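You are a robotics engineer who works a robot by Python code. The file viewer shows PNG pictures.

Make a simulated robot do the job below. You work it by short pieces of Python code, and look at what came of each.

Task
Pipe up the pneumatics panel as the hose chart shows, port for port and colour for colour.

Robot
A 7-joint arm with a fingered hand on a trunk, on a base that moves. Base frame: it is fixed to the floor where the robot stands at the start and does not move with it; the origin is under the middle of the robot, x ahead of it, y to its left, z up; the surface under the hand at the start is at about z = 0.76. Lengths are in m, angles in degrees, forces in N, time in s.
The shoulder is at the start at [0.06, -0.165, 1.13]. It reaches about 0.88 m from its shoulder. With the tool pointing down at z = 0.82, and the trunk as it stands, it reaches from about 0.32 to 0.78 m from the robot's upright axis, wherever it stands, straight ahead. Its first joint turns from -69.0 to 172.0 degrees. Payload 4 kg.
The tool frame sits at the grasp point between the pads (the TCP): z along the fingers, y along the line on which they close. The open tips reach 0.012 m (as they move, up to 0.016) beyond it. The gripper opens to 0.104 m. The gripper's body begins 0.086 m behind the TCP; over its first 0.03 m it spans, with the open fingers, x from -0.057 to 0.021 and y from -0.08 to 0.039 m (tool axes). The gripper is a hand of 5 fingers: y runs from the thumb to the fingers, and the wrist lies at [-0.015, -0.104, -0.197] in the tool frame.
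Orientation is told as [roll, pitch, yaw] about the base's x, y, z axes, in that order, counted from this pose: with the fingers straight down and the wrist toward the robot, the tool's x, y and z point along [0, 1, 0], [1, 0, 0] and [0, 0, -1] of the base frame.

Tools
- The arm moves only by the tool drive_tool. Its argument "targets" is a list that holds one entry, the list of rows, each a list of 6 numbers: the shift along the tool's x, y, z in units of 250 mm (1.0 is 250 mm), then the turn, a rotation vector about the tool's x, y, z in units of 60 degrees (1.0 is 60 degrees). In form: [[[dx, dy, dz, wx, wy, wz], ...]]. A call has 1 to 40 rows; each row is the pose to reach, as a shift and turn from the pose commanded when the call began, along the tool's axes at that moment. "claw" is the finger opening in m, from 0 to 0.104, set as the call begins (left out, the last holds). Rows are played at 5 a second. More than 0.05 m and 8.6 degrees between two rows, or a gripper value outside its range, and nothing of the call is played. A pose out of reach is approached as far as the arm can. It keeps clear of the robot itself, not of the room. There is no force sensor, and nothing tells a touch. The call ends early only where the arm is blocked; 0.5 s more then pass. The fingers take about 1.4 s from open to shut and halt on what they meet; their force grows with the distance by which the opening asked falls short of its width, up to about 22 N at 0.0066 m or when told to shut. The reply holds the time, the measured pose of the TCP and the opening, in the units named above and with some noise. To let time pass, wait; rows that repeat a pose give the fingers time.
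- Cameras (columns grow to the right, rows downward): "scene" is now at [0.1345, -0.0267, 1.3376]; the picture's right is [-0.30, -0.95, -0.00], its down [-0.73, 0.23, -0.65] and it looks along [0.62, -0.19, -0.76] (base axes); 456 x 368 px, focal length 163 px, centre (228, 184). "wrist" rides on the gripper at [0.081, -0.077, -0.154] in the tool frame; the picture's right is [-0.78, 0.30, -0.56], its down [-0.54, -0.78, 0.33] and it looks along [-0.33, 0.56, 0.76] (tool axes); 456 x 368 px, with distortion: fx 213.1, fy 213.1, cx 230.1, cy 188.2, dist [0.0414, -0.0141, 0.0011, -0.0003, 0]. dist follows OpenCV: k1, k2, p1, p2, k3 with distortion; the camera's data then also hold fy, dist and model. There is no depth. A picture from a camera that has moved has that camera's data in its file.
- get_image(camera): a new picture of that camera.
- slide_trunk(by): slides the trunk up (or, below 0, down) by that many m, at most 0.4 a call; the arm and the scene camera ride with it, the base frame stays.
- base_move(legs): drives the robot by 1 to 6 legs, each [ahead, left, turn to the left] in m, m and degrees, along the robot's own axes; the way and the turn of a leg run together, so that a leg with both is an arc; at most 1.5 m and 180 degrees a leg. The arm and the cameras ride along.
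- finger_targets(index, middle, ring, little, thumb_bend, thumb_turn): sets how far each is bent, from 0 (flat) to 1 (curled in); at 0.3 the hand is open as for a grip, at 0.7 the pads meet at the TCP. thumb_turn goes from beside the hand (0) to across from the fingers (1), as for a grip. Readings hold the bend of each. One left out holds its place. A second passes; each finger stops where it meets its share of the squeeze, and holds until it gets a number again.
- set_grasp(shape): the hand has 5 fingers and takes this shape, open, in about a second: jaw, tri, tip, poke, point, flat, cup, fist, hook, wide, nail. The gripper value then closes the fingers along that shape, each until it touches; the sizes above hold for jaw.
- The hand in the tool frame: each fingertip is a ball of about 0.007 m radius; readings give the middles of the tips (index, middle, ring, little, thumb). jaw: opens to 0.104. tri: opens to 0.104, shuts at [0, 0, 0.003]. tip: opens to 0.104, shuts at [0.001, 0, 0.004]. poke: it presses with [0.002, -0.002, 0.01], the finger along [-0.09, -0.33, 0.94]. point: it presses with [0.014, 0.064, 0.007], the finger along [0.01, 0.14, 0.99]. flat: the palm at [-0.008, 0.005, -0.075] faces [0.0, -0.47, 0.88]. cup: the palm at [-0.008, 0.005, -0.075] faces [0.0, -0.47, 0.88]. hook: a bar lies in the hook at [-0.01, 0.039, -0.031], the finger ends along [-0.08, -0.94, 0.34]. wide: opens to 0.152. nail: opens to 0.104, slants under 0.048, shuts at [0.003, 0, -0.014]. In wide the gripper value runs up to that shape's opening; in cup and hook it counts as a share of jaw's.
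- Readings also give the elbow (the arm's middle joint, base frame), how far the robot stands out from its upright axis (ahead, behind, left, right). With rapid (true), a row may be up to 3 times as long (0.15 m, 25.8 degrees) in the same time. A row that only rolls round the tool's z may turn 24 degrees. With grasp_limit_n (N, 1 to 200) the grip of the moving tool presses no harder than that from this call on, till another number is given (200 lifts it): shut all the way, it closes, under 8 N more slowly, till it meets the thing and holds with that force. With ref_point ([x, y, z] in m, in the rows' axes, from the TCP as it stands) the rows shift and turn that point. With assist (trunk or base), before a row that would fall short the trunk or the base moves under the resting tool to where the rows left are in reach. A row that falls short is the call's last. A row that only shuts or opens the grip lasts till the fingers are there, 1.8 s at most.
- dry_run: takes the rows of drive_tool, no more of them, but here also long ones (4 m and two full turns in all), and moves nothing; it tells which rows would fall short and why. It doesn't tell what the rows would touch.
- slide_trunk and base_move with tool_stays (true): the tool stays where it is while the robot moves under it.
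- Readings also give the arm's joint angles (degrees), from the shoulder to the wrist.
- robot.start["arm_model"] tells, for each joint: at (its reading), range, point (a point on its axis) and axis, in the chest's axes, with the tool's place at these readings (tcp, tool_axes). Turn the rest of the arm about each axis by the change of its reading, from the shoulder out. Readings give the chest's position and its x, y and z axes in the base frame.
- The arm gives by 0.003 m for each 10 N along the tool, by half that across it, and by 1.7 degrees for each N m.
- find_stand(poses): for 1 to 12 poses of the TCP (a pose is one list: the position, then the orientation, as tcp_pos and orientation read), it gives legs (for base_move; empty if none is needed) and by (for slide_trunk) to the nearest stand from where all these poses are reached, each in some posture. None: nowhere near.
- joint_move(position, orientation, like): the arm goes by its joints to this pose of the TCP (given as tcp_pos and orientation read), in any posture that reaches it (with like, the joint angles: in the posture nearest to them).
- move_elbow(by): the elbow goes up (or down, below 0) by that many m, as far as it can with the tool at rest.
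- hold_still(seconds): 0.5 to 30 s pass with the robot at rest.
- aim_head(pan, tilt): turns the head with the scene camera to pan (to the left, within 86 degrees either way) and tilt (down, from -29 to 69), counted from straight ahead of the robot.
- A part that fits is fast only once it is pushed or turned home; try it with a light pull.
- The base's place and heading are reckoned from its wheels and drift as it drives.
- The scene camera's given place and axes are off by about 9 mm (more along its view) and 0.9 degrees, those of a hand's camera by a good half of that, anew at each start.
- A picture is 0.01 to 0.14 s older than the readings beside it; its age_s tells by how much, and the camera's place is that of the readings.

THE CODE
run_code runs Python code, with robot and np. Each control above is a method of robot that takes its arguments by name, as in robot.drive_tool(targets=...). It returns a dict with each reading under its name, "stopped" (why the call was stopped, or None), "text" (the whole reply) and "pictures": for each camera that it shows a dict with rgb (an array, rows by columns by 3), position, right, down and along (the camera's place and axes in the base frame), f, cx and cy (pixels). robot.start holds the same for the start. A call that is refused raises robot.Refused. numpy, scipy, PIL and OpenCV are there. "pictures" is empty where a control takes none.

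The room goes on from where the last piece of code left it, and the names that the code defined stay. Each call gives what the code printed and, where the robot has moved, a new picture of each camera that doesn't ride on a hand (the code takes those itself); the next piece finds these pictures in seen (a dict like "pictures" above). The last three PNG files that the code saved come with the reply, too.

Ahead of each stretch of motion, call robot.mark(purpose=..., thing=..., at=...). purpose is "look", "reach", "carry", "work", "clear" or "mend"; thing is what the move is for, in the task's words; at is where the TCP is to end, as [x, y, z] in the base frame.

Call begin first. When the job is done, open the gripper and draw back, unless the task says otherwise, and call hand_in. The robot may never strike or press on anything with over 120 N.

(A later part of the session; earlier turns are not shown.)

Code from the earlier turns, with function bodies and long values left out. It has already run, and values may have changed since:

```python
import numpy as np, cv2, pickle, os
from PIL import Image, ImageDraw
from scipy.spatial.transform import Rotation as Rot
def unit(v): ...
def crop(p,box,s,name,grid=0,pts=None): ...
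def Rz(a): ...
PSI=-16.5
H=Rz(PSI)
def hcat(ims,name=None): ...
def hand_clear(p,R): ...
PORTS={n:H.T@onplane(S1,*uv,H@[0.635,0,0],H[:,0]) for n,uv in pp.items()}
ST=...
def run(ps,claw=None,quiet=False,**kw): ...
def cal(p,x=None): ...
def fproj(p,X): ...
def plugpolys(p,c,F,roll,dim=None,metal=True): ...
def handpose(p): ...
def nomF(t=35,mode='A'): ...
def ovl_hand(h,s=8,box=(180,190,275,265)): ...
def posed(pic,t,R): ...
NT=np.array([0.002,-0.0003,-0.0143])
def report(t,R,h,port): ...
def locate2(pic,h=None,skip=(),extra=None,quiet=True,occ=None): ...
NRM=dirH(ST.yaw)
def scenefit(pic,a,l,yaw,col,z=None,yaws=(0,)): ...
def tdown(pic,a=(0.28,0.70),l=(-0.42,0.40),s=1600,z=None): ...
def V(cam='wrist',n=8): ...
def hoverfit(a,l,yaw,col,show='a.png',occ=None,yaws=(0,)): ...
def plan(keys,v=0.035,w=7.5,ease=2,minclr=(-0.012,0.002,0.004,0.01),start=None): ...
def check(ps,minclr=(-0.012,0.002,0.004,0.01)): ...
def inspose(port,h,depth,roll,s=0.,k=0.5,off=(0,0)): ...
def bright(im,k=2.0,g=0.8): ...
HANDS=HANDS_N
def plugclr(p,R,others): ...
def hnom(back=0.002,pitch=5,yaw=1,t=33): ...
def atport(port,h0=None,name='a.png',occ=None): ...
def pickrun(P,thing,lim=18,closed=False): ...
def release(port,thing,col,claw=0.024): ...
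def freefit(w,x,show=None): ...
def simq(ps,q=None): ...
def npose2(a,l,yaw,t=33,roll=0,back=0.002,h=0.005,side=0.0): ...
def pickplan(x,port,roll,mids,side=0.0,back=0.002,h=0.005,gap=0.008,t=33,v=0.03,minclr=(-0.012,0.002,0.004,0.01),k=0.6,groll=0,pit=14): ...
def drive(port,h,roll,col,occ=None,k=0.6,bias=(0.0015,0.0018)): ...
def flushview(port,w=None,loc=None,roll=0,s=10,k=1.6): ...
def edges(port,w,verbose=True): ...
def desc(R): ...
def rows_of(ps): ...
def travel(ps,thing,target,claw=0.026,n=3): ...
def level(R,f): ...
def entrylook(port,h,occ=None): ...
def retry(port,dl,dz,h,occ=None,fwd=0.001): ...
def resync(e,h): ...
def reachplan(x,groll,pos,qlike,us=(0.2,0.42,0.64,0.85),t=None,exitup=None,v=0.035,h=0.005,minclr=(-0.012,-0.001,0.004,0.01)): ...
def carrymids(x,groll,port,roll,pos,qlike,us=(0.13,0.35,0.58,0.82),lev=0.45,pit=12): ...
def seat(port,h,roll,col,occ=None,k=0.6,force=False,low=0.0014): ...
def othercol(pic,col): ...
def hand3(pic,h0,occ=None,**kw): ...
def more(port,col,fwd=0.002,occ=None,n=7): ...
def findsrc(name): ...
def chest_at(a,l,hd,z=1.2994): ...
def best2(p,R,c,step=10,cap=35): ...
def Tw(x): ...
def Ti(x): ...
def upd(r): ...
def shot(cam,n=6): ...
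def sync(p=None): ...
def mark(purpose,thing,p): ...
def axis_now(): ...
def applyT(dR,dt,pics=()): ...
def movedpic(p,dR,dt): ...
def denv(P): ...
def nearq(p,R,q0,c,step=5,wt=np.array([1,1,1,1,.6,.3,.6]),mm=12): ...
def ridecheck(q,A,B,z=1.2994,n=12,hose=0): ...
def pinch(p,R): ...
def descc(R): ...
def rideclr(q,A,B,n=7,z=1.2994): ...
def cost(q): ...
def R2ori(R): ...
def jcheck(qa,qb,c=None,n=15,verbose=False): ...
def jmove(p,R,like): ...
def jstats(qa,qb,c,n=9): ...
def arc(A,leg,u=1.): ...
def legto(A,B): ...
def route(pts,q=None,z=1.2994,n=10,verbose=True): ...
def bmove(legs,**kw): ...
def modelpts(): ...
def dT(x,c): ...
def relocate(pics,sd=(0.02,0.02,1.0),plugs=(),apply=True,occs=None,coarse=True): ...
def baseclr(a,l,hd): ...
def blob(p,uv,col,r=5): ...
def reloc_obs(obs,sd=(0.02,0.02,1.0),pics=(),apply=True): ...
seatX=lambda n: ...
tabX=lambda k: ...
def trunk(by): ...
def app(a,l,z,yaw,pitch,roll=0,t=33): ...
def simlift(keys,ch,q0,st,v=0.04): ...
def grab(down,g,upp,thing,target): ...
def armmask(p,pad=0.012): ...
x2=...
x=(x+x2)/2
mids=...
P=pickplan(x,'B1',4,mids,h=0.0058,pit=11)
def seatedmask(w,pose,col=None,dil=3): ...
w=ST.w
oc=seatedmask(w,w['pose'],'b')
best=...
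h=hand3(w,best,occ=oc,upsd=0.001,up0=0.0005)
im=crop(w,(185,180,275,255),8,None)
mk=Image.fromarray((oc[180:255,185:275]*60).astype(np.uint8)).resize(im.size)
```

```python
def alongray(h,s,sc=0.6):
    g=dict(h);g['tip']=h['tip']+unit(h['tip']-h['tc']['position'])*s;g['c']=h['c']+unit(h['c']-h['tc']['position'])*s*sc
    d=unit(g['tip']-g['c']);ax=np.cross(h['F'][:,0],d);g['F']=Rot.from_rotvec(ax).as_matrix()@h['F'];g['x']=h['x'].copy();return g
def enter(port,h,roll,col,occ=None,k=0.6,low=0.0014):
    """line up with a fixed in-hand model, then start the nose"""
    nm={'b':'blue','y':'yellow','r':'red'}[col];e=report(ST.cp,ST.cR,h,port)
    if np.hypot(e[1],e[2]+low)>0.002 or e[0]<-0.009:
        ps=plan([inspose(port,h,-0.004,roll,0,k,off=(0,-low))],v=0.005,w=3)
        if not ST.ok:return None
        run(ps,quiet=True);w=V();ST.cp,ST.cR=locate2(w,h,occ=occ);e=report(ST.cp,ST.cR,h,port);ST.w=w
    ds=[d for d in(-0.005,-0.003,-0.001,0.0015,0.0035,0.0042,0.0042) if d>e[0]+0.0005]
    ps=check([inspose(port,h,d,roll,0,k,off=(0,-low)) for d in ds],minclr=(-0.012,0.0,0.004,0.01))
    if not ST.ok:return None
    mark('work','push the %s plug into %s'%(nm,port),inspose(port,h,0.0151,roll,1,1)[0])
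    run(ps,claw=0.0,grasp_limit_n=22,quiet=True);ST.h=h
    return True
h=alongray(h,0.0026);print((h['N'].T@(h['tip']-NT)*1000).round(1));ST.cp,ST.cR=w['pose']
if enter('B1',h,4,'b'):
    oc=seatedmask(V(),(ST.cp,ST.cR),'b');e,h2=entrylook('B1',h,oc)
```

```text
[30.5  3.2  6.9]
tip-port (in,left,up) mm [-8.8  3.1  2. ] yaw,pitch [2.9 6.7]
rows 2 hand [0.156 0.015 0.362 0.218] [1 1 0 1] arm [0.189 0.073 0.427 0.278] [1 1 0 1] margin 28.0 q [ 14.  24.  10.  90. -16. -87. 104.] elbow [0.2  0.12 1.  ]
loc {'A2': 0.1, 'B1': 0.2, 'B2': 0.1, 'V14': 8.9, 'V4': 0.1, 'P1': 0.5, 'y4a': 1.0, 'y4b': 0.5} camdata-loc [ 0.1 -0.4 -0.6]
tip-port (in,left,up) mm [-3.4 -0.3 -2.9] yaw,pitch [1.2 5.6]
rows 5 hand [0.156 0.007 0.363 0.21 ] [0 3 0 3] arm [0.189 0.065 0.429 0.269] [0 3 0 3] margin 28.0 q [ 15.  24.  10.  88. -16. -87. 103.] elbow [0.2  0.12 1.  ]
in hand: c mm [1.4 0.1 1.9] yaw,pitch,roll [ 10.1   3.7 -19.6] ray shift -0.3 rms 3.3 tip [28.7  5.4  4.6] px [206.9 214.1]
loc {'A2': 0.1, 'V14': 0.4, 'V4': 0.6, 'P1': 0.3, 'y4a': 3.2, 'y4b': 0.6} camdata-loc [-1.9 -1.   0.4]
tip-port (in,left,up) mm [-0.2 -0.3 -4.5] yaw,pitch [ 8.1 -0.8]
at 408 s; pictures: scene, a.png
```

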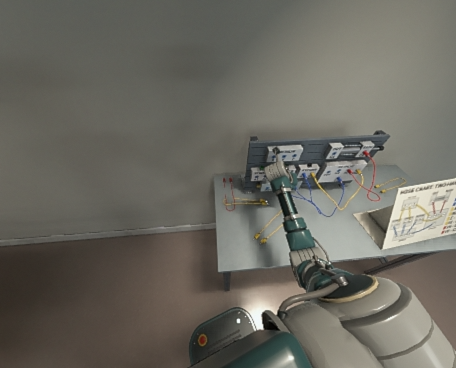

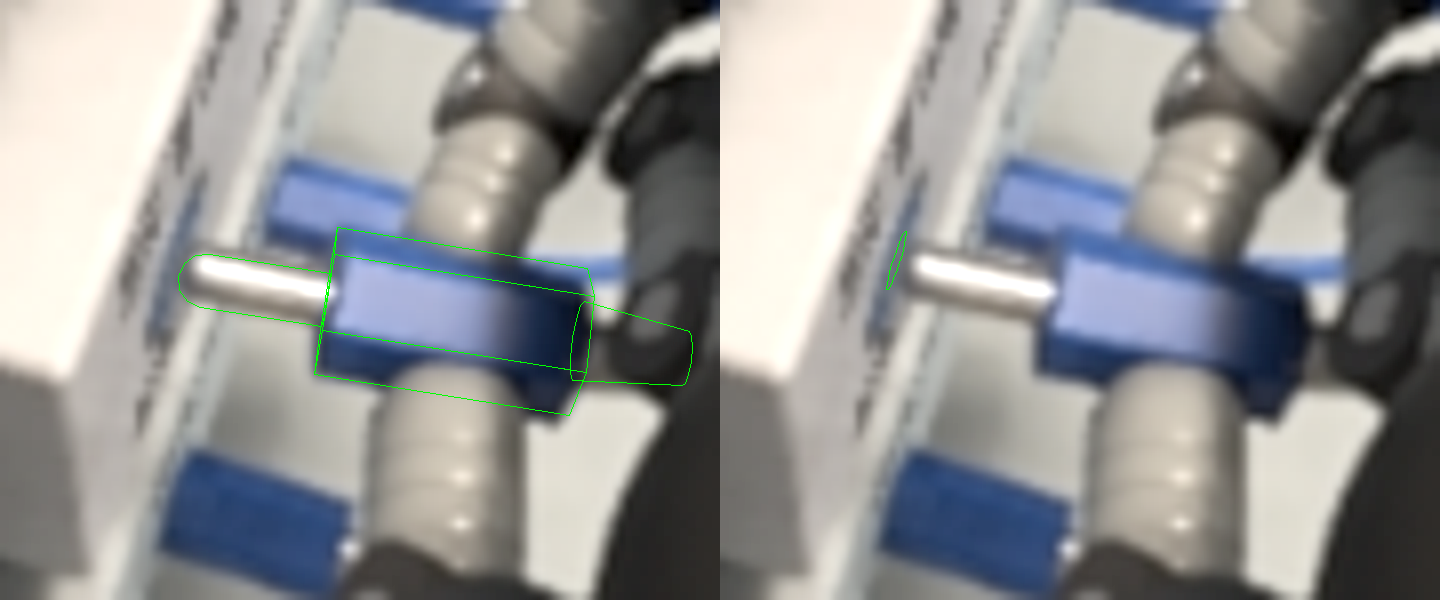

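```python
t,R=ST.loc;report(t,R,h,'B1');Fp=Rz(PSI+ST.yaw)
ft=np.array(ST.w['r']['fingertips']);print('tips mid',(Fp.T@(t+R@((ft[0]+ft[4])/2)-H@PORTS['B1'])*1000).round(1),'cmd-loc',(Fp.T@(ST.cp-t)*1000).round(1),'reading-loc',(Fp.T@(ST.p-t)*1000).round(1))
for nm in range(ST.n-3,ST.n+1):
    v=ST.views.get('W%d'%nm)
    if v is not None and 'pose' in v:print(nm,(Fp.T@(v['pose'][0]-H@PORTS['B1'])*1000).round(1),(Fp.T@(handpose(v)[0]-H@PORTS['B1'])*1000).round(1),list(v['ob']))
s=V('scene');ps_=cal(s)
hcat([bright(crop(s,(255,140,305,190),14,None,pts=fproj(ps_,np.array([H@PORTS['B1'],H@PORTS['B2']]))),1.3),crop(ST.w,(0,0,456,368),1.9,None)],'a.png')
```

```text
tip-port (in,left,up) mm [ 1.6 -2.7 -2.5] yaw,pitch [1.  5.4]
tips mid [-29.5  -4.1  -5.9] cmd-loc [2.8 2.  0. ] reading-loc [ 0.7 -0.1  1.4]
164 [-34.5   1.1 -16.4] [-35.1   0.2 -17.7] ['Y', 'A2', 'B1', 'B2', 'V14', 'V4', 'P1', 'y4a', 'y4b']
165 [-29.5  -1.9 -20.9] [-29.4  -2.2 -21.4] ['A2', 'B1', 'B2', 'V14', 'V4', 'P1', 'y4a', 'y4b']
167 [-24.5  -4.  -20.4] [-26.5  -4.9 -20. ] ['A2', 'V14', 'V4', 'P1', 'y4a', 'y4b']
at 408 s; pictures: a.png
```

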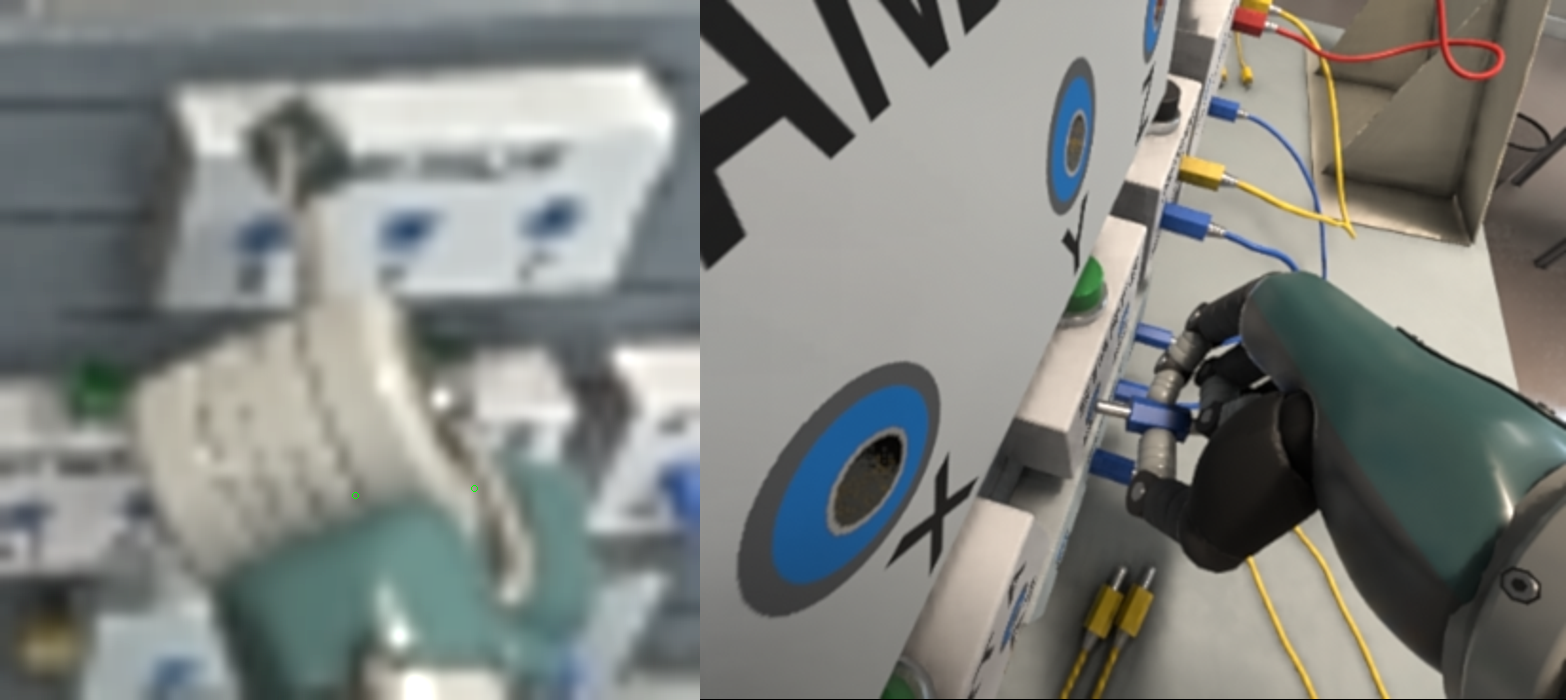

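```python
hh=alongray(h,0.002)
e,h2=retry('B1',0.0015,0.0032,hh,occ=oc,fwd=0.0)
t,R=ST.loc;ft=np.array(ST.w['r']['fingertips']);print('tips mid',(Fp.T@(t+R@((ft[0]+ft[4])/2)-H@PORTS['B1'])*1000).round(1),'cmd-loc',(Fp.T@(ST.cp-t)*1000).round(1))
```

```text
in hand: c mm [ 1.8 -0.1  0.8] yaw,pitch,roll [  1.7   9.3 -14.3] ray shift -0.2 rms 3.1 tip [30.7  1.8  5.7] px [206.1 209. ]
loc {'A2': 0.1, 'V4': 0.3, 'P1': 0.7, 'y4a': 2.4, 'y4b': 0.6} camdata-loc [-0.5 -0.6  1.4]
tip-port (in,left,up) mm [ 3.8  0.2 -0.9] yaw,pitch [-0.4  4.3]
tips mid [-26.1   0.7  -3.6] cmd-loc [ 0.7 -0.5  0.3]
at 410 s; pictures: scene, a.png
```

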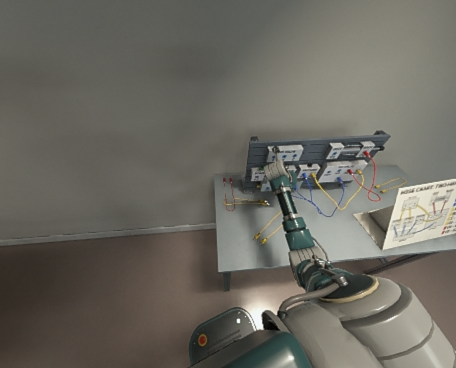

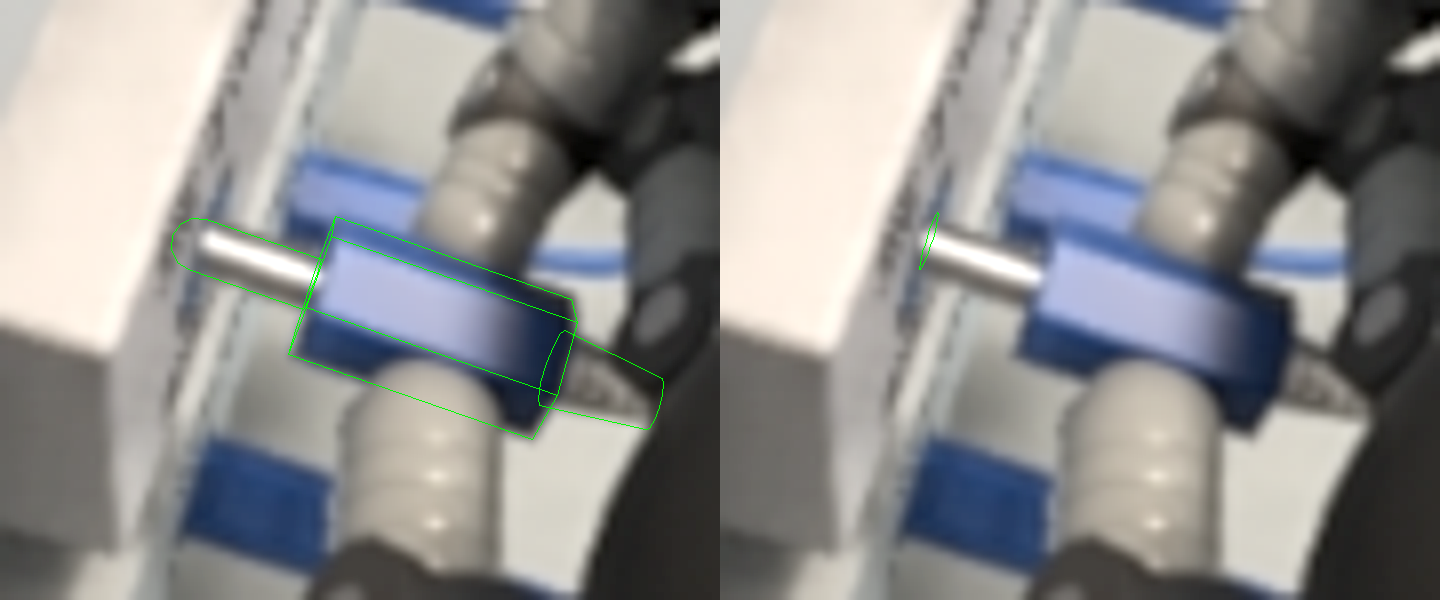

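```python
h=resync(e,h2)
p_,R_=inspose('B1',h,0.018,4,1,1);P_=(HANDS[:,:3]@R_.T+p_)@H;cl=denv(P_)[1]-HANDS[:,3];print(np.argsort(cl)[:4],np.sort(cl)[:4].round(4),HANDS[np.argsort(cl)[:4]].round(3))
if np.sort(cl[HANDS[:,2]<-0.06])[0]>0.003:
    ok=drive('B1',h,4,'b',occ=oc);print(ok)
    if ok:edges('B1',ST.w);flushview('B1',roll=-18).save('b.png')
```

```text
[ 6  8 18  7] [0.0086 0.0109 0.0122 0.0157] [[ 0.002  0.03  -0.02   0.008]
 [ 0.002 -0.038 -0.024  0.01 ]
 [ 0.083 -0.081 -0.16   0.016]
 [ 0.006  0.043 -0.042  0.009]]
rows 16 hand [0.158 0.003 0.364 0.207] [ 5 14  0 14] arm [0.189 0.061 0.426 0.266] [ 6 14  4 15] margin 31.0 q [ 16.  24.  10.  87. -17. -81. 105.] elbow [0.21 0.13 1.01]
loc {'A2': 0.0, 'V4': 0.3, 'P1': 0.2, 'y4b': 0.4} camdata-loc [-0.6 -0.9  0.3]
B1 depth mm 10.6 side -0.7 yaw,pitch,roll [  3.    0.3 -25.1] rms 3.1
tips rel plug centre (ahead,left,up) mm [ 0.4 -0.8 -1. ]
overshoot 8.7
NOT HOME
False
at 413 s; pictures: scene, a.png
```

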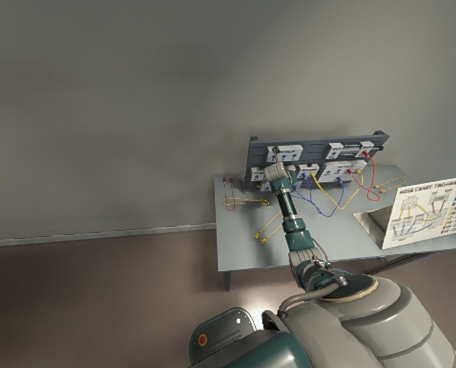

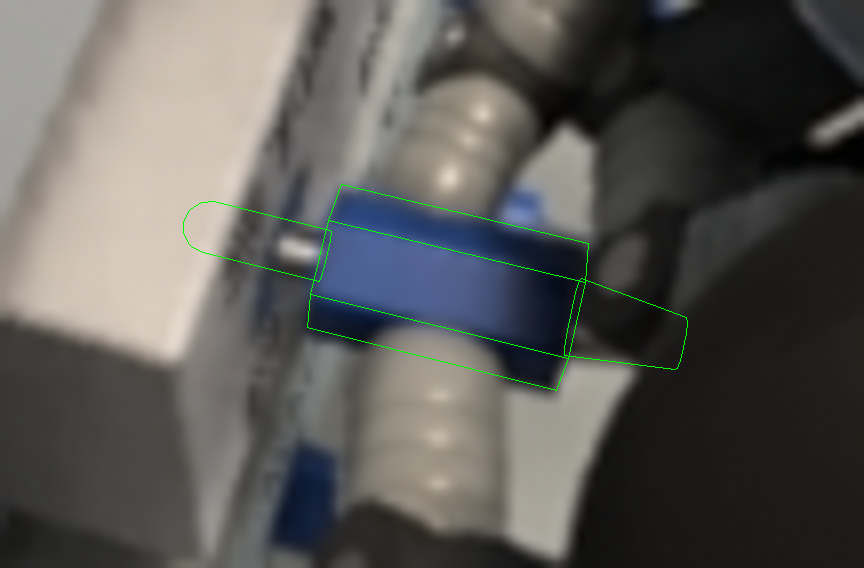

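```python
mark('work','push the blue plug home in B1',ST.cp+NRM*0.004)
ST.bias=None
ok=more('B1','b',fwd=0.003,occ=oc);print(ok)
if ok:flushview('B1',roll=ST.xs[4]).save('b.png')
```

```text
bias [0.003  0.0006]
loc {'A2': 0.1, 'V4': 0.3, 'P1': 0.3, 'y4b': 0.5} camdata-loc [ 0.2 -0.1  1.1]
B1 depth mm 15.5 side -0.7 yaw,pitch,roll [  3.5   0.2 -28.8] rms 2.7
tips rel plug centre (ahead,left,up) mm [ 1.   0.4 -1.1]
overshoot 7.3
loc {'A2': 0.1, 'B2': 0.1, 'V14': 9.4, 'V4': 0.2, 'P1': 0.3, 'y4a': 2.9, 'y4b': 0.5} camdata-loc [-0.9 -1.7 -0.9]
B1 depth mm 15.4 side 0.2 yaw,pitch,roll [  3.5   0.6 -22.8] rms 4.0
tips rel plug centre (ahead,left,up) mm [-1.5  0.8 -0.8]
pull load mm 1.6
B1 W172 front, rear (chroma), front (luma) (np.float64(0.1), np.float64(-26.2), np.float64(0.7))
True
at 416 s; pictures: scene, a.png, b.png
```

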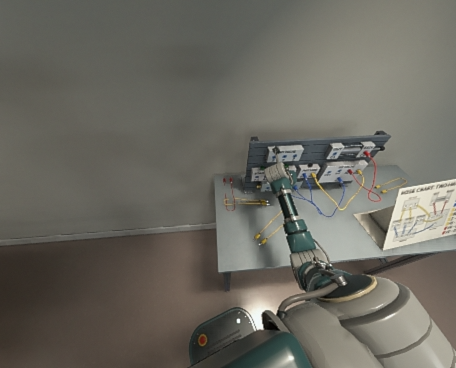

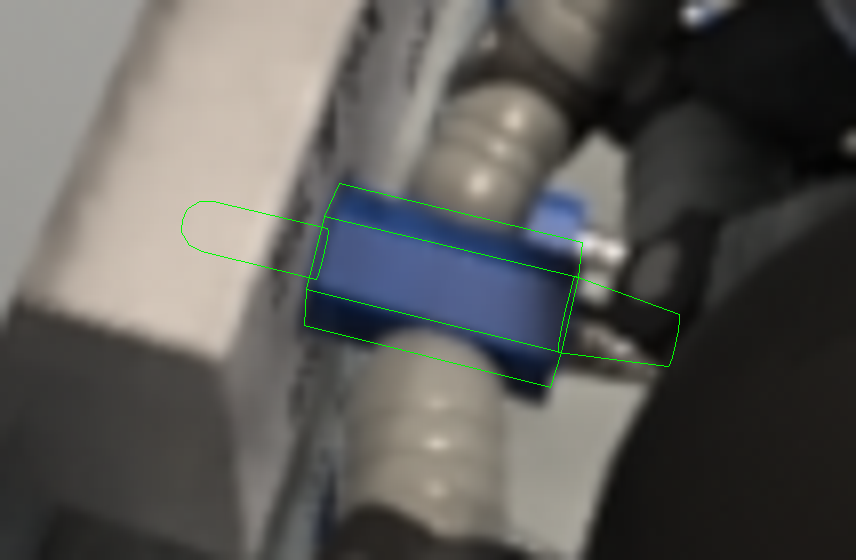

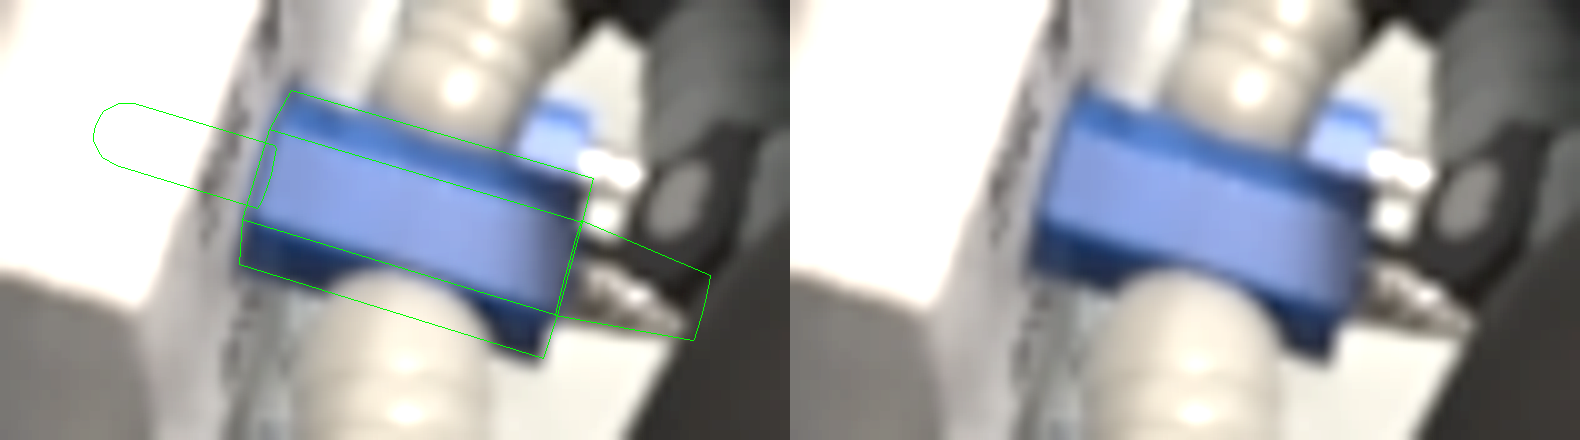

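```python
s=V('scene');ST.col='y'
ya=scenefit(s,0.406,0.203,129,'y');yb=scenefit(s,0.379,0.177,124,'y')
tdown(s,(0.26,0.70),(-0.2,0.42),1600).save('a.png')
for ro,t_,hh_,sd_ in((0,33,0.005,0.003),(0,33,0.005,0.004),(12,30,0.0035,0.0)):print('b',ro,plugclr(*npose2(*yb,t_,ro,h=hh_,side=sd_),[tuple(ya)]),'a',plugclr(*npose2(*ya,t_,ro,h=hh_,side=-sd_*0),[tuple(yb)]))
pos=[(0.56,0.085,0.985),(0.51,0.12,0.975),(0.45,0.155,0.925),(0.395,0.172,0.85)]
ps,g=reachplan(yb,0,pos,[-15,45,-20,100,70,-30,0]);Q,mg,dq=simq(ps);print(Q[::3].round(),dq)
```

```text
scene fit [  0.404    0.2026 129.8627] rms 2.3
scene fit [  0.3782   0.1769 124.0442] rms 3.1
b 0 [(6, np.float64(-4.2))] a [(8, np.float64(-9.2))]
b 0 [(6, np.float64(-3.3))] a [(8, np.float64(-9.2))]
b 12 [(6, np.float64(-8.4))] a [(8, np.float64(0.5))]
goal q [-19.  63. -21.  87. 130. -34. -52.]
[array([ 42., -13.,  10.]), array([ 82., -12.,  18.]), array([109.,  -2.,  16.]), array([121.,   2.,   6.])]
rows 25 hand [0.023 0.014 0.299 0.218] [24  0 21  0] arm [0.113 0.072 0.297 0.277] [23  0 21  0] margin 24.0 q [-18.  26.  23.  87.  79. -73. -40.] elbow [0.04 0.06 1.  ]
[[ 14.  24.  11.  91. -16. -83. 105.]
 [  9.  25.  14. 103. -12. -90. 100.]
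 [  6.  32.  17. 107.   8. -91.  80.]
 [  3.  38.  19. 106.  27. -90.  61.]
 [  0.  42.  21. 104.  45. -89.  41.]
 [ -5.  41.  23. 102.  61. -86.  19.]
 [-13.  34.  24.  99.  73. -81.  -9.]
 [-17.  27.  24.  89.  79. -74. -36.]
 [-18.  26.  23.  87.  79. -73. -40.]] 9.911687212117352
at 416 s; pictures: scene, a.png
```

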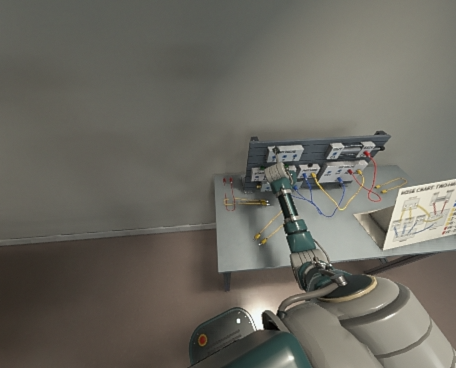

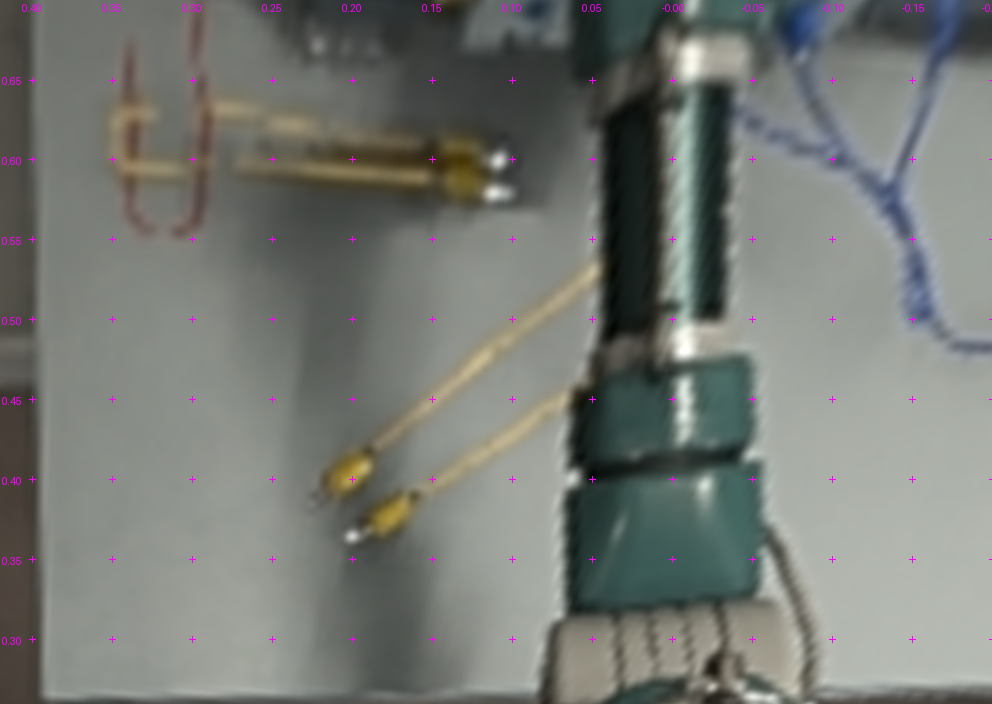

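```python
release('B1','blue plug in B1','b')
ps,g=reachplan(yb,0,pos,[-18,30,20,90,75,-70,-30])
if ST.ok:
    travel(ps,'plug of the near yellow hose',g[0],claw=0.024);x=hoverfit(*yb,'y');w=ST.views['W%d'%ST.n];x2,dz=freefit(w,x)
    s=V('scene');crop(s,(220,130,360,270),6,'b.png')
```

```text
goal q [-18.  28.  21.  86.  81. -70. -39.]
[array([ 29., -16.,  12.]), array([ 64., -18.,  23.]), array([92., -8., 25.]), array([113.,  -0.,  13.])]
rows 24 hand [0.023 0.002 0.3   0.217] [23  0 23  0] arm [0.113 0.071 0.298 0.276] [23  0 23  0] margin 13.0 q [-16.  24.  25.  86.  77. -75. -40.] elbow [0.04 0.07 1.  ]
t 423.2 tcpH [0.374  0.1741 0.7763] err mm [ 0.6 -3.3  0.2] deg [-0.14  0.03 -0.  ] open 0.0238 q [-16.  24.  26.  86.  77. -75. -40.] elbowH [0.062 0.072 0.999] chest [0.0859, 0.3585, 1.2996] stopped None
   tips [0.0015, 0.0186, -0.013] [0.0016, -0.0198, -0.0152] arm clr [0.116 0.192 0.295 0.431]
hover fit [  0.3782   0.178  123.1222  -4.8659] rms 2.3
free [0.3784 0.1782 0.7655] dz -0.4 yaw 123.8 pitch 0.5 roll -6 rms 2.4
at 423 s; pictures: scene, a.png, b.png
```

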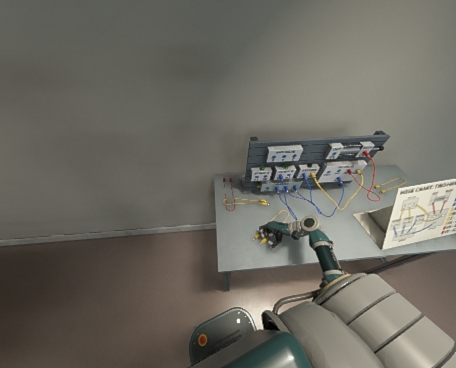

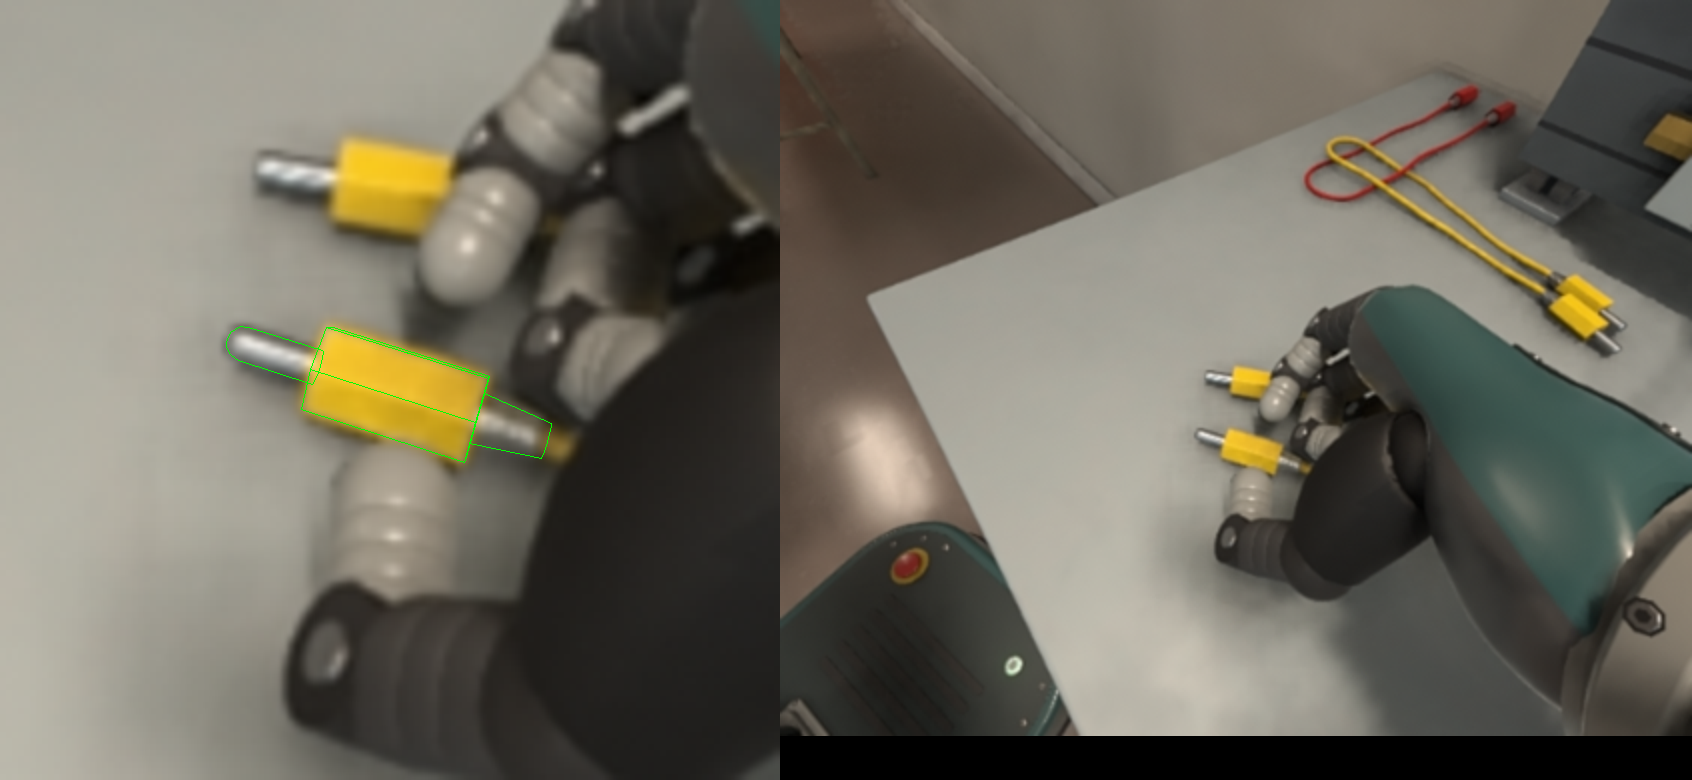

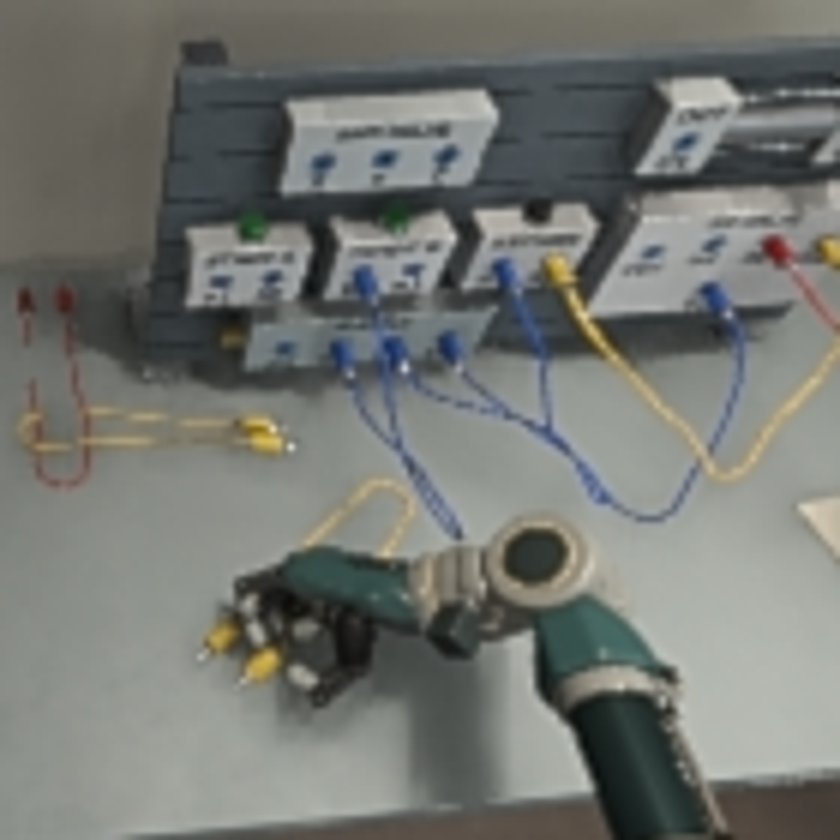

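```python
x=(x+x2)/2
mids=carrymids(x,0,'B2',28,[(0.385,0.17,0.835),(0.42,0.145,0.925),(0.49,0.09,0.985),(0.56,0.035,0.965)],[10,25,10,100,-15,-70,90])
P=pickplan(x,'B2',28,mids,side=0.0035,pit=10)
Q,mg,dq=simq(P['carry']);print(Q[::4].round(),dq)
def seatedclr(p,R):
    P_=HANDS[:,:3]@R.T+p;out={}
    for n in ST.seated:
        X=H@PORTS[n];u=np.clip((X-P_)@NRM,0,0.045);d=np.linalg.norm(P_-(X-u[:,None]*NRM),axis=1)-HANDS[:,3]-np.where(u<0.027,0.0072,0.004)
        if d.min()<0.02:out[n]=(int(np.argmin(d)),round(float(d.min())*1000,1))
    return out
hn=hnom(0.003,10,0)
for ro in(18,22,28):print(ro,seatedclr(*inspose('B2',hn,0.016,ro,1,1)),hand_clear(*inspose('B2',hn,0.016,ro,1,1)).round(3))
```

```text
goal q [ 11.  33.  21.  86.  17. -85. 100.]
[array([113.,   1.,  10.]), array([91.,  0., 25.]), array([63., -3., 32.]), array([30., -4., 30.])]
rows 24 hand [-0.001  0.011  0.292  0.227] [ 1 23 17 23] arm [0.089 0.084 0.291 0.287] [ 1 23 16 23] margin 18.0 q [ 12.  31.  23.  86.  15. -85.  98.] elbow [0.19 0.08 1.02]
[[-17.  24.  25.  88.  74. -74. -34.]
 [-15.  31.  29. 105.  64. -87.  15.]
 [ -4.  38.  32. 104.  56. -96.  47.]
 [  3.  38.  30.  95.  40. -92.  69.]
 [ 11.  32.  24.  88.  18. -86.  95.]] 13.670387753791104
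18 {'R1': (7, 12.8), 'B1': (8, 5.9)} [0.153 0.005 0.318 0.215]
22 {'R1': (7, 11.0), 'B1': (8, 8.6)} [0.152 0.008 0.315 0.215]
28 {'R1': (7, 9.4), 'B1': (8, 12.6)} [0.149 0.009 0.31  0.215]
at 423 s; pictures: scene
```

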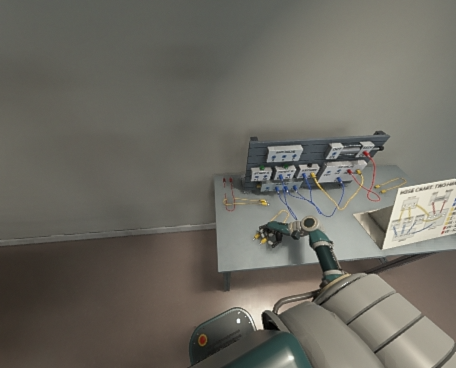

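```python
P=pickplan(x,'B2',26,mids,side=0.0035,pit=10)
if ST.ok and pickrun(P,'yellow hose to B2'):h=atport('B2')
```

```text
rows 24 hand [-0.001  0.01   0.292  0.227] [ 1 23 17 23] arm [0.089 0.084 0.29  0.287] [ 1 23 16 23] margin 18.0 q [ 11.  31.  22.  87.  13. -85.  99.] elbow [0.19 0.08 1.02]
closed to 0.0126
lifted 0.0118
t 432.3 tcpH [0.6062 0.0264 0.9144] err mm [-0.9  1.6  0.7] deg [0.1 0.  0.2] open 0.0096 q [ 12.  30.  24.  88.  12. -85.  98.] elbowH [0.208 0.089 1.018] chest [0.0873, 0.359, 1.3002] stopped None
   tips [0.0039, 0.011, -0.0138] [0.0029, -0.0142, -0.0156] arm clr [0.206 0.086 0.326 0.289]
in hand: c mm [ 2.6 -0.  -0. ] yaw,pitch,roll [  2.8   9.7 -15.8] ray shift 0.0 rms 2.9 tip [31.2  2.6  5.8] px [205.2 209.6]
loc {'A2': 0.1, 'B2': 0.1, 'P1': 0.4} camdata-loc [-0.7 -0.1 -0.1]
tip-port (in,left,up) mm [-8.2  3.4  2.6] yaw,pitch [0.  6.3]
at 432 s; pictures: scene, a.png
```

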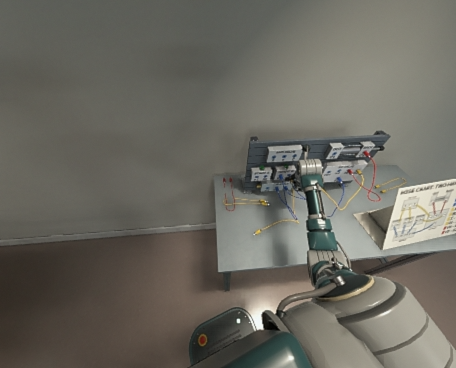

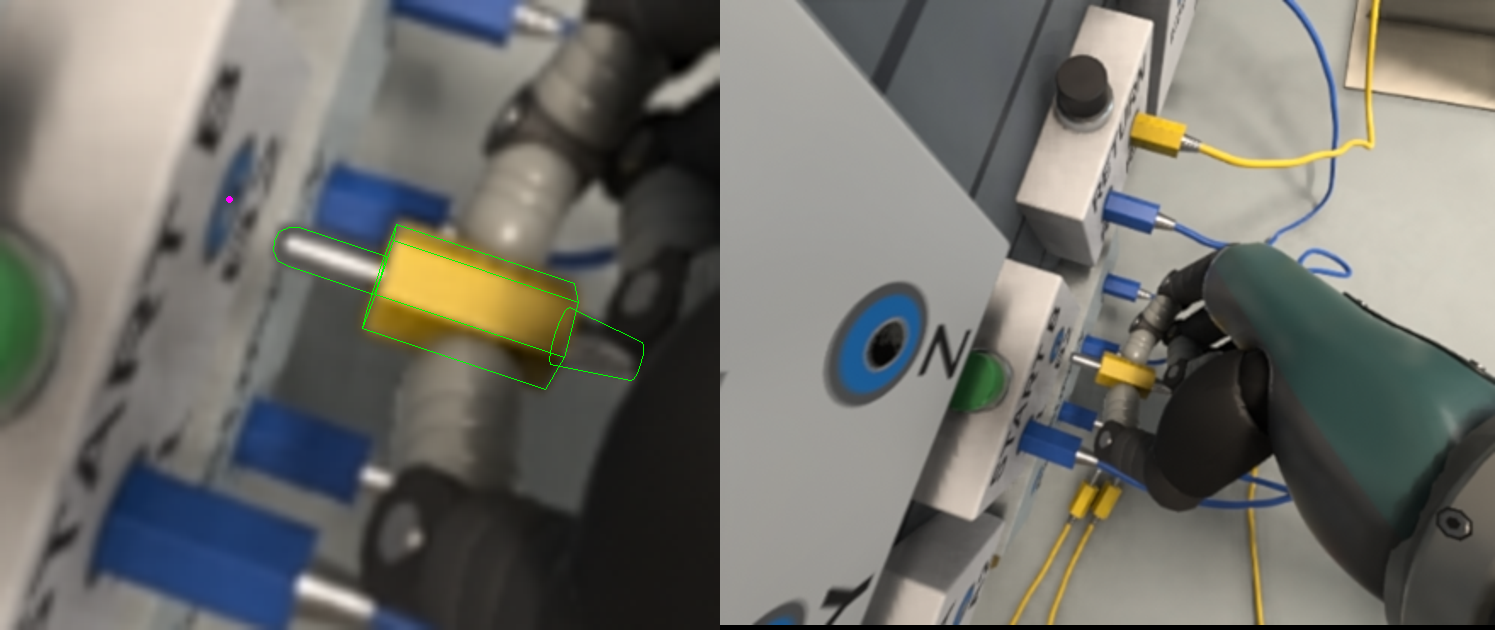

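```python
ST.bias=None
ok=seat('B2',h,26,'y',low=0.001);print(ok)
if ok:edges('B2',ST.w);flushview('B2',roll=ST.xs[4]).save('b.png')
```

```text
tip-port (in,left,up) mm [-8.2  3.4  2.6] yaw,pitch [0.  6.3]
rows 2 hand [0.147 0.007 0.306 0.223] [1 1 1 1] arm [0.206 0.079 0.326 0.282] [0 1 1 1] margin 30.0 q [ 13.  30.  23.  86.  11. -85.  98.] elbow [0.2  0.08 1.02]
in hand: c mm [ 2.7 -0.  -0.1] yaw,pitch,roll [  3.5  10.9 -15.5] ray shift -0.2 rms 2.9 tip [31.1  3.   6.3] px [205.  209.7]
loc {'B2': 0.3, 'P1': 0.3} camdata-loc [-1.  -0.4 -0.7]
tip-port (in,left,up) mm [-3.6  0.4 -0.4] yaw,pitch [-0.7  7.6]
tip-port (in,left,up) mm [-3.6  0.4 -0.4] yaw,pitch [-0.7  7.6]
rows 6 hand [0.146 0.006 0.306 0.213] [0 4 0 4] arm [0.206 0.069 0.326 0.272] [0 4 0 4] margin 30.0 q [ 14.  30.  22.  83.  11. -85.  98.] elbow [0.21 0.08 1.02]
in hand: c mm [ 1.1 -0.  -1.3] yaw,pitch,roll [  5.2   6.9 -18.8] ray shift 0.5 rms 2.5 tip [29.8  2.9  4.2] px [206.8 211.3]
loc {'P1': 0.1} camdata-loc [ 0.2 -1.2 -0.3]
tip-port (in,left,up) mm [-0.7 -0.8 -5. ] yaw,pitch [1.8 3.7]
NOT ENTERED
False
at 437 s; pictures: scene, a.png
```

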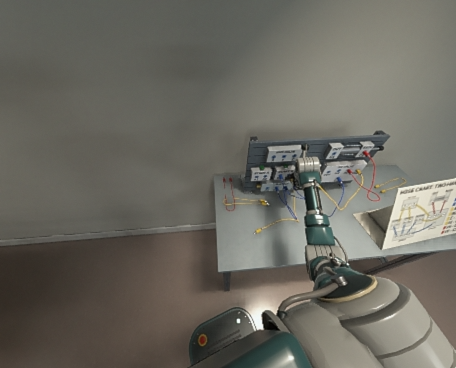

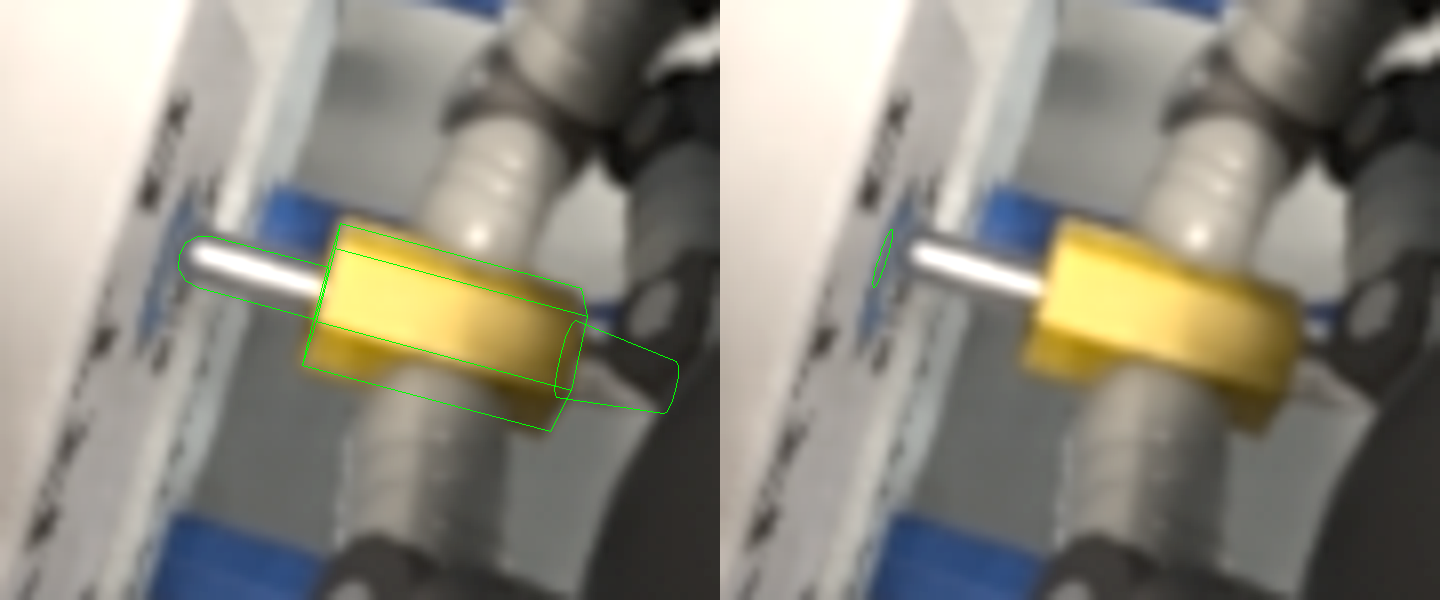

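```python
def tipsmid(v,port):
    t,R=v['pose'];ft=np.array(v['r']['fingertips']);F=Fp.T@R@nomF(33)
    return (Fp.T@(t+R@((ft[0]+ft[4])/2)-H@PORTS[port])*1000).round(1),'hand yaw,pitch,roll',np.degrees([F[1,0],F[2,0],np.arcsin(F[2,1])]).round(1)
for k,v in ST.views.items():
    if k[0]=='W' and 'pose' in v:
        t,R=v['pose'];P_=H.T@(t+R@NT);n=min(PORTS,key=lambda n:np.linalg.norm(PORTS[n]-P_))
        tm=tipsmid(v,n)
        if -37<tm[0][0]<-22:print(k,n,*tm)
print('cmd-loc',(Fp.T@(ST.cp-ST.loc[0])*1000).round(1))
```

```text
W23 V1 [-24.2  -1.    0.7] hand yaw,pitch,roll [-0.3 -1.2 12.2]
W29 V1 [-36.3   0.6   0.7] hand yaw,pitch,roll [-0.2 -1.1 12.1]
W30 V1 [-32.3  -1.9  -1.6] hand yaw,pitch,roll [-0.5 -1.4 12.2]
W31 V1 [-34.1   1.5  -0.5] hand yaw,pitch,roll [-0.1 -1.2 12.2]
W46 P4 [-34.4  -0.7  -6.7] hand yaw,pitch,roll [-0.4 -7.5 14.6]
W47 P4 [-23.9   0.8  -0.7] hand yaw,pitch,roll [ 0.3  0.3 14.9]
W54 P4 [-34.3  -1.2   1.9] hand yaw,pitch,roll [ 0.   0.  14.8]
W79 P3 [-35.9   4.6   2.6] hand yaw,pitch,roll [-0.9 -4.6 -0.3]
W80 P3 [-34.    1.4  -4.3] hand yaw,pitch,roll [ 1.1 -5.5  0.3]
W81 P3 [-23.7   0.3   0.4] hand yaw,pitch,roll [ 0.   0.1 -0.1]
W89 R1 [-35.1   1.7  -5.5] hand yaw,pitch,roll [ 0.5 -6.3 10.1]
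W90 R1 [-23.5   0.3  -0.2] hand yaw,pitch,roll [-0.4 -0.2 10. ]
W102 R2 [-36.8   0.5  -1.7] hand yaw,pitch,roll [ 2.7 -4.9 28.1]
W103 R2 [-27.9  -2.8  -2.6] hand yaw,pitch,roll [-0.2 -0.3 28.1]
W105 R2 [-33.1  -2.1   0.6] hand yaw,pitch,roll [-0.  -0.1 28. ]
W106 R2 [-32.3  -0.8  -2.5] hand yaw,pitch,roll [  8.  -12.6  27.3]
W107 R2 [-29.6   3.2  -6.9] hand yaw,pitch,roll [  8.  -12.6  27.4]
W110 R2 [-24.3   1.4  -0.8] hand yaw,pitch,roll [ 1.5 -2.7 27. ]
W111 R2 [-23.    1.   -1.3] hand yaw,pitch,roll [ 1.6 -2.9 27.1]
W121 V12 [-35.7  -1.7  -0.5] hand yaw,pitch,roll [ 1.  -3.6 16. ]
W122 V12 [-31.9  -2.4   4.6] hand yaw,pitch,roll [ 1.5 -3.9 16. ]
W123 V12 [-25.   -0.7   4.7] hand yaw,pitch,roll [ 1.4 -3.8 15.9]
W129 V2 [-34.8  -0.    1.6] hand yaw,pitch,roll [ 1.7 -4.2  8.3]
W130 V2 [-29.   -1.1   3.4] hand yaw,pitch,roll [ 1.8 -5.6  8.1]
W132 V2 [-26.6   0.6  -0.6] hand yaw,pitch,roll [ 1.9 -5.4  8. ]
W138 C2 [-34.    0.   -6.5] hand yaw,pitch,roll [-1.1 -5.1  7.7]
W139 C2 [-26.3  -0.6  -6.3] hand yaw,pitch,roll [-1.3 -5.3  7.8]
W159 P2 [-33.9  -0.9  -3.4] hand yaw,pitch,roll [-0.4 -4.7  3.9]
W160 P2 [-25.1   0.7  -2.5] hand yaw,pitch,roll [ 0.2 -4.8  4. ]
W165 B1 [-34.    0.1  -6.3] hand yaw,pitch,roll [-1.5 -5.1  3.5]
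W167 B1 [-29.5  -4.1  -5.9] hand yaw,pitch,roll [-1.7 -5.2  4.1]
W169 B1 [-26.1   0.7  -3.6] hand yaw,pitch,roll [-1.5 -5.1  4. ]
W177 B2 [-34.    0.7  -3.8] hand yaw,pitch,roll [ 0.9 -3.7 25.7]
W178 B2 [-29.8  -2.2  -5.6] hand yaw,pitch,roll [ 0.2 -4.8 25.9]
cmd-loc [3.4 1.4 2.1]
at 437 s; pictures: none, as the robot has not moved
```

```python
e,h2=retry('B2',0.0,0.0033,ST.h2,fwd=0.0);print(tipsmid(ST.w,'B2'),'cmd-loc',(Fp.T@(ST.cp-ST.loc[0])*1000).round(1))
```

```text
in hand: c mm [ 2.2 -0.1 -0.6] yaw,pitch,roll [  2.   10.1 -18.9] ray shift -0.2 rms 2.7 tip [30.1  1.5  5.2] px [207.  209.2]
loc {'P1': 0.0} camdata-loc [0.7 0.4 0.1]
tip-port (in,left,up) mm [-0.9 -3.2 -0. ] yaw,pitch [-2.5  5.1]
(array([-31. ,  -2.1,  -1.8]), 'hand yaw,pitch,roll', array([ 0. , -4.8, 25.8])) cmd-loc [4.  2.1 0.7]
at 439 s; pictures: scene, a.png
```

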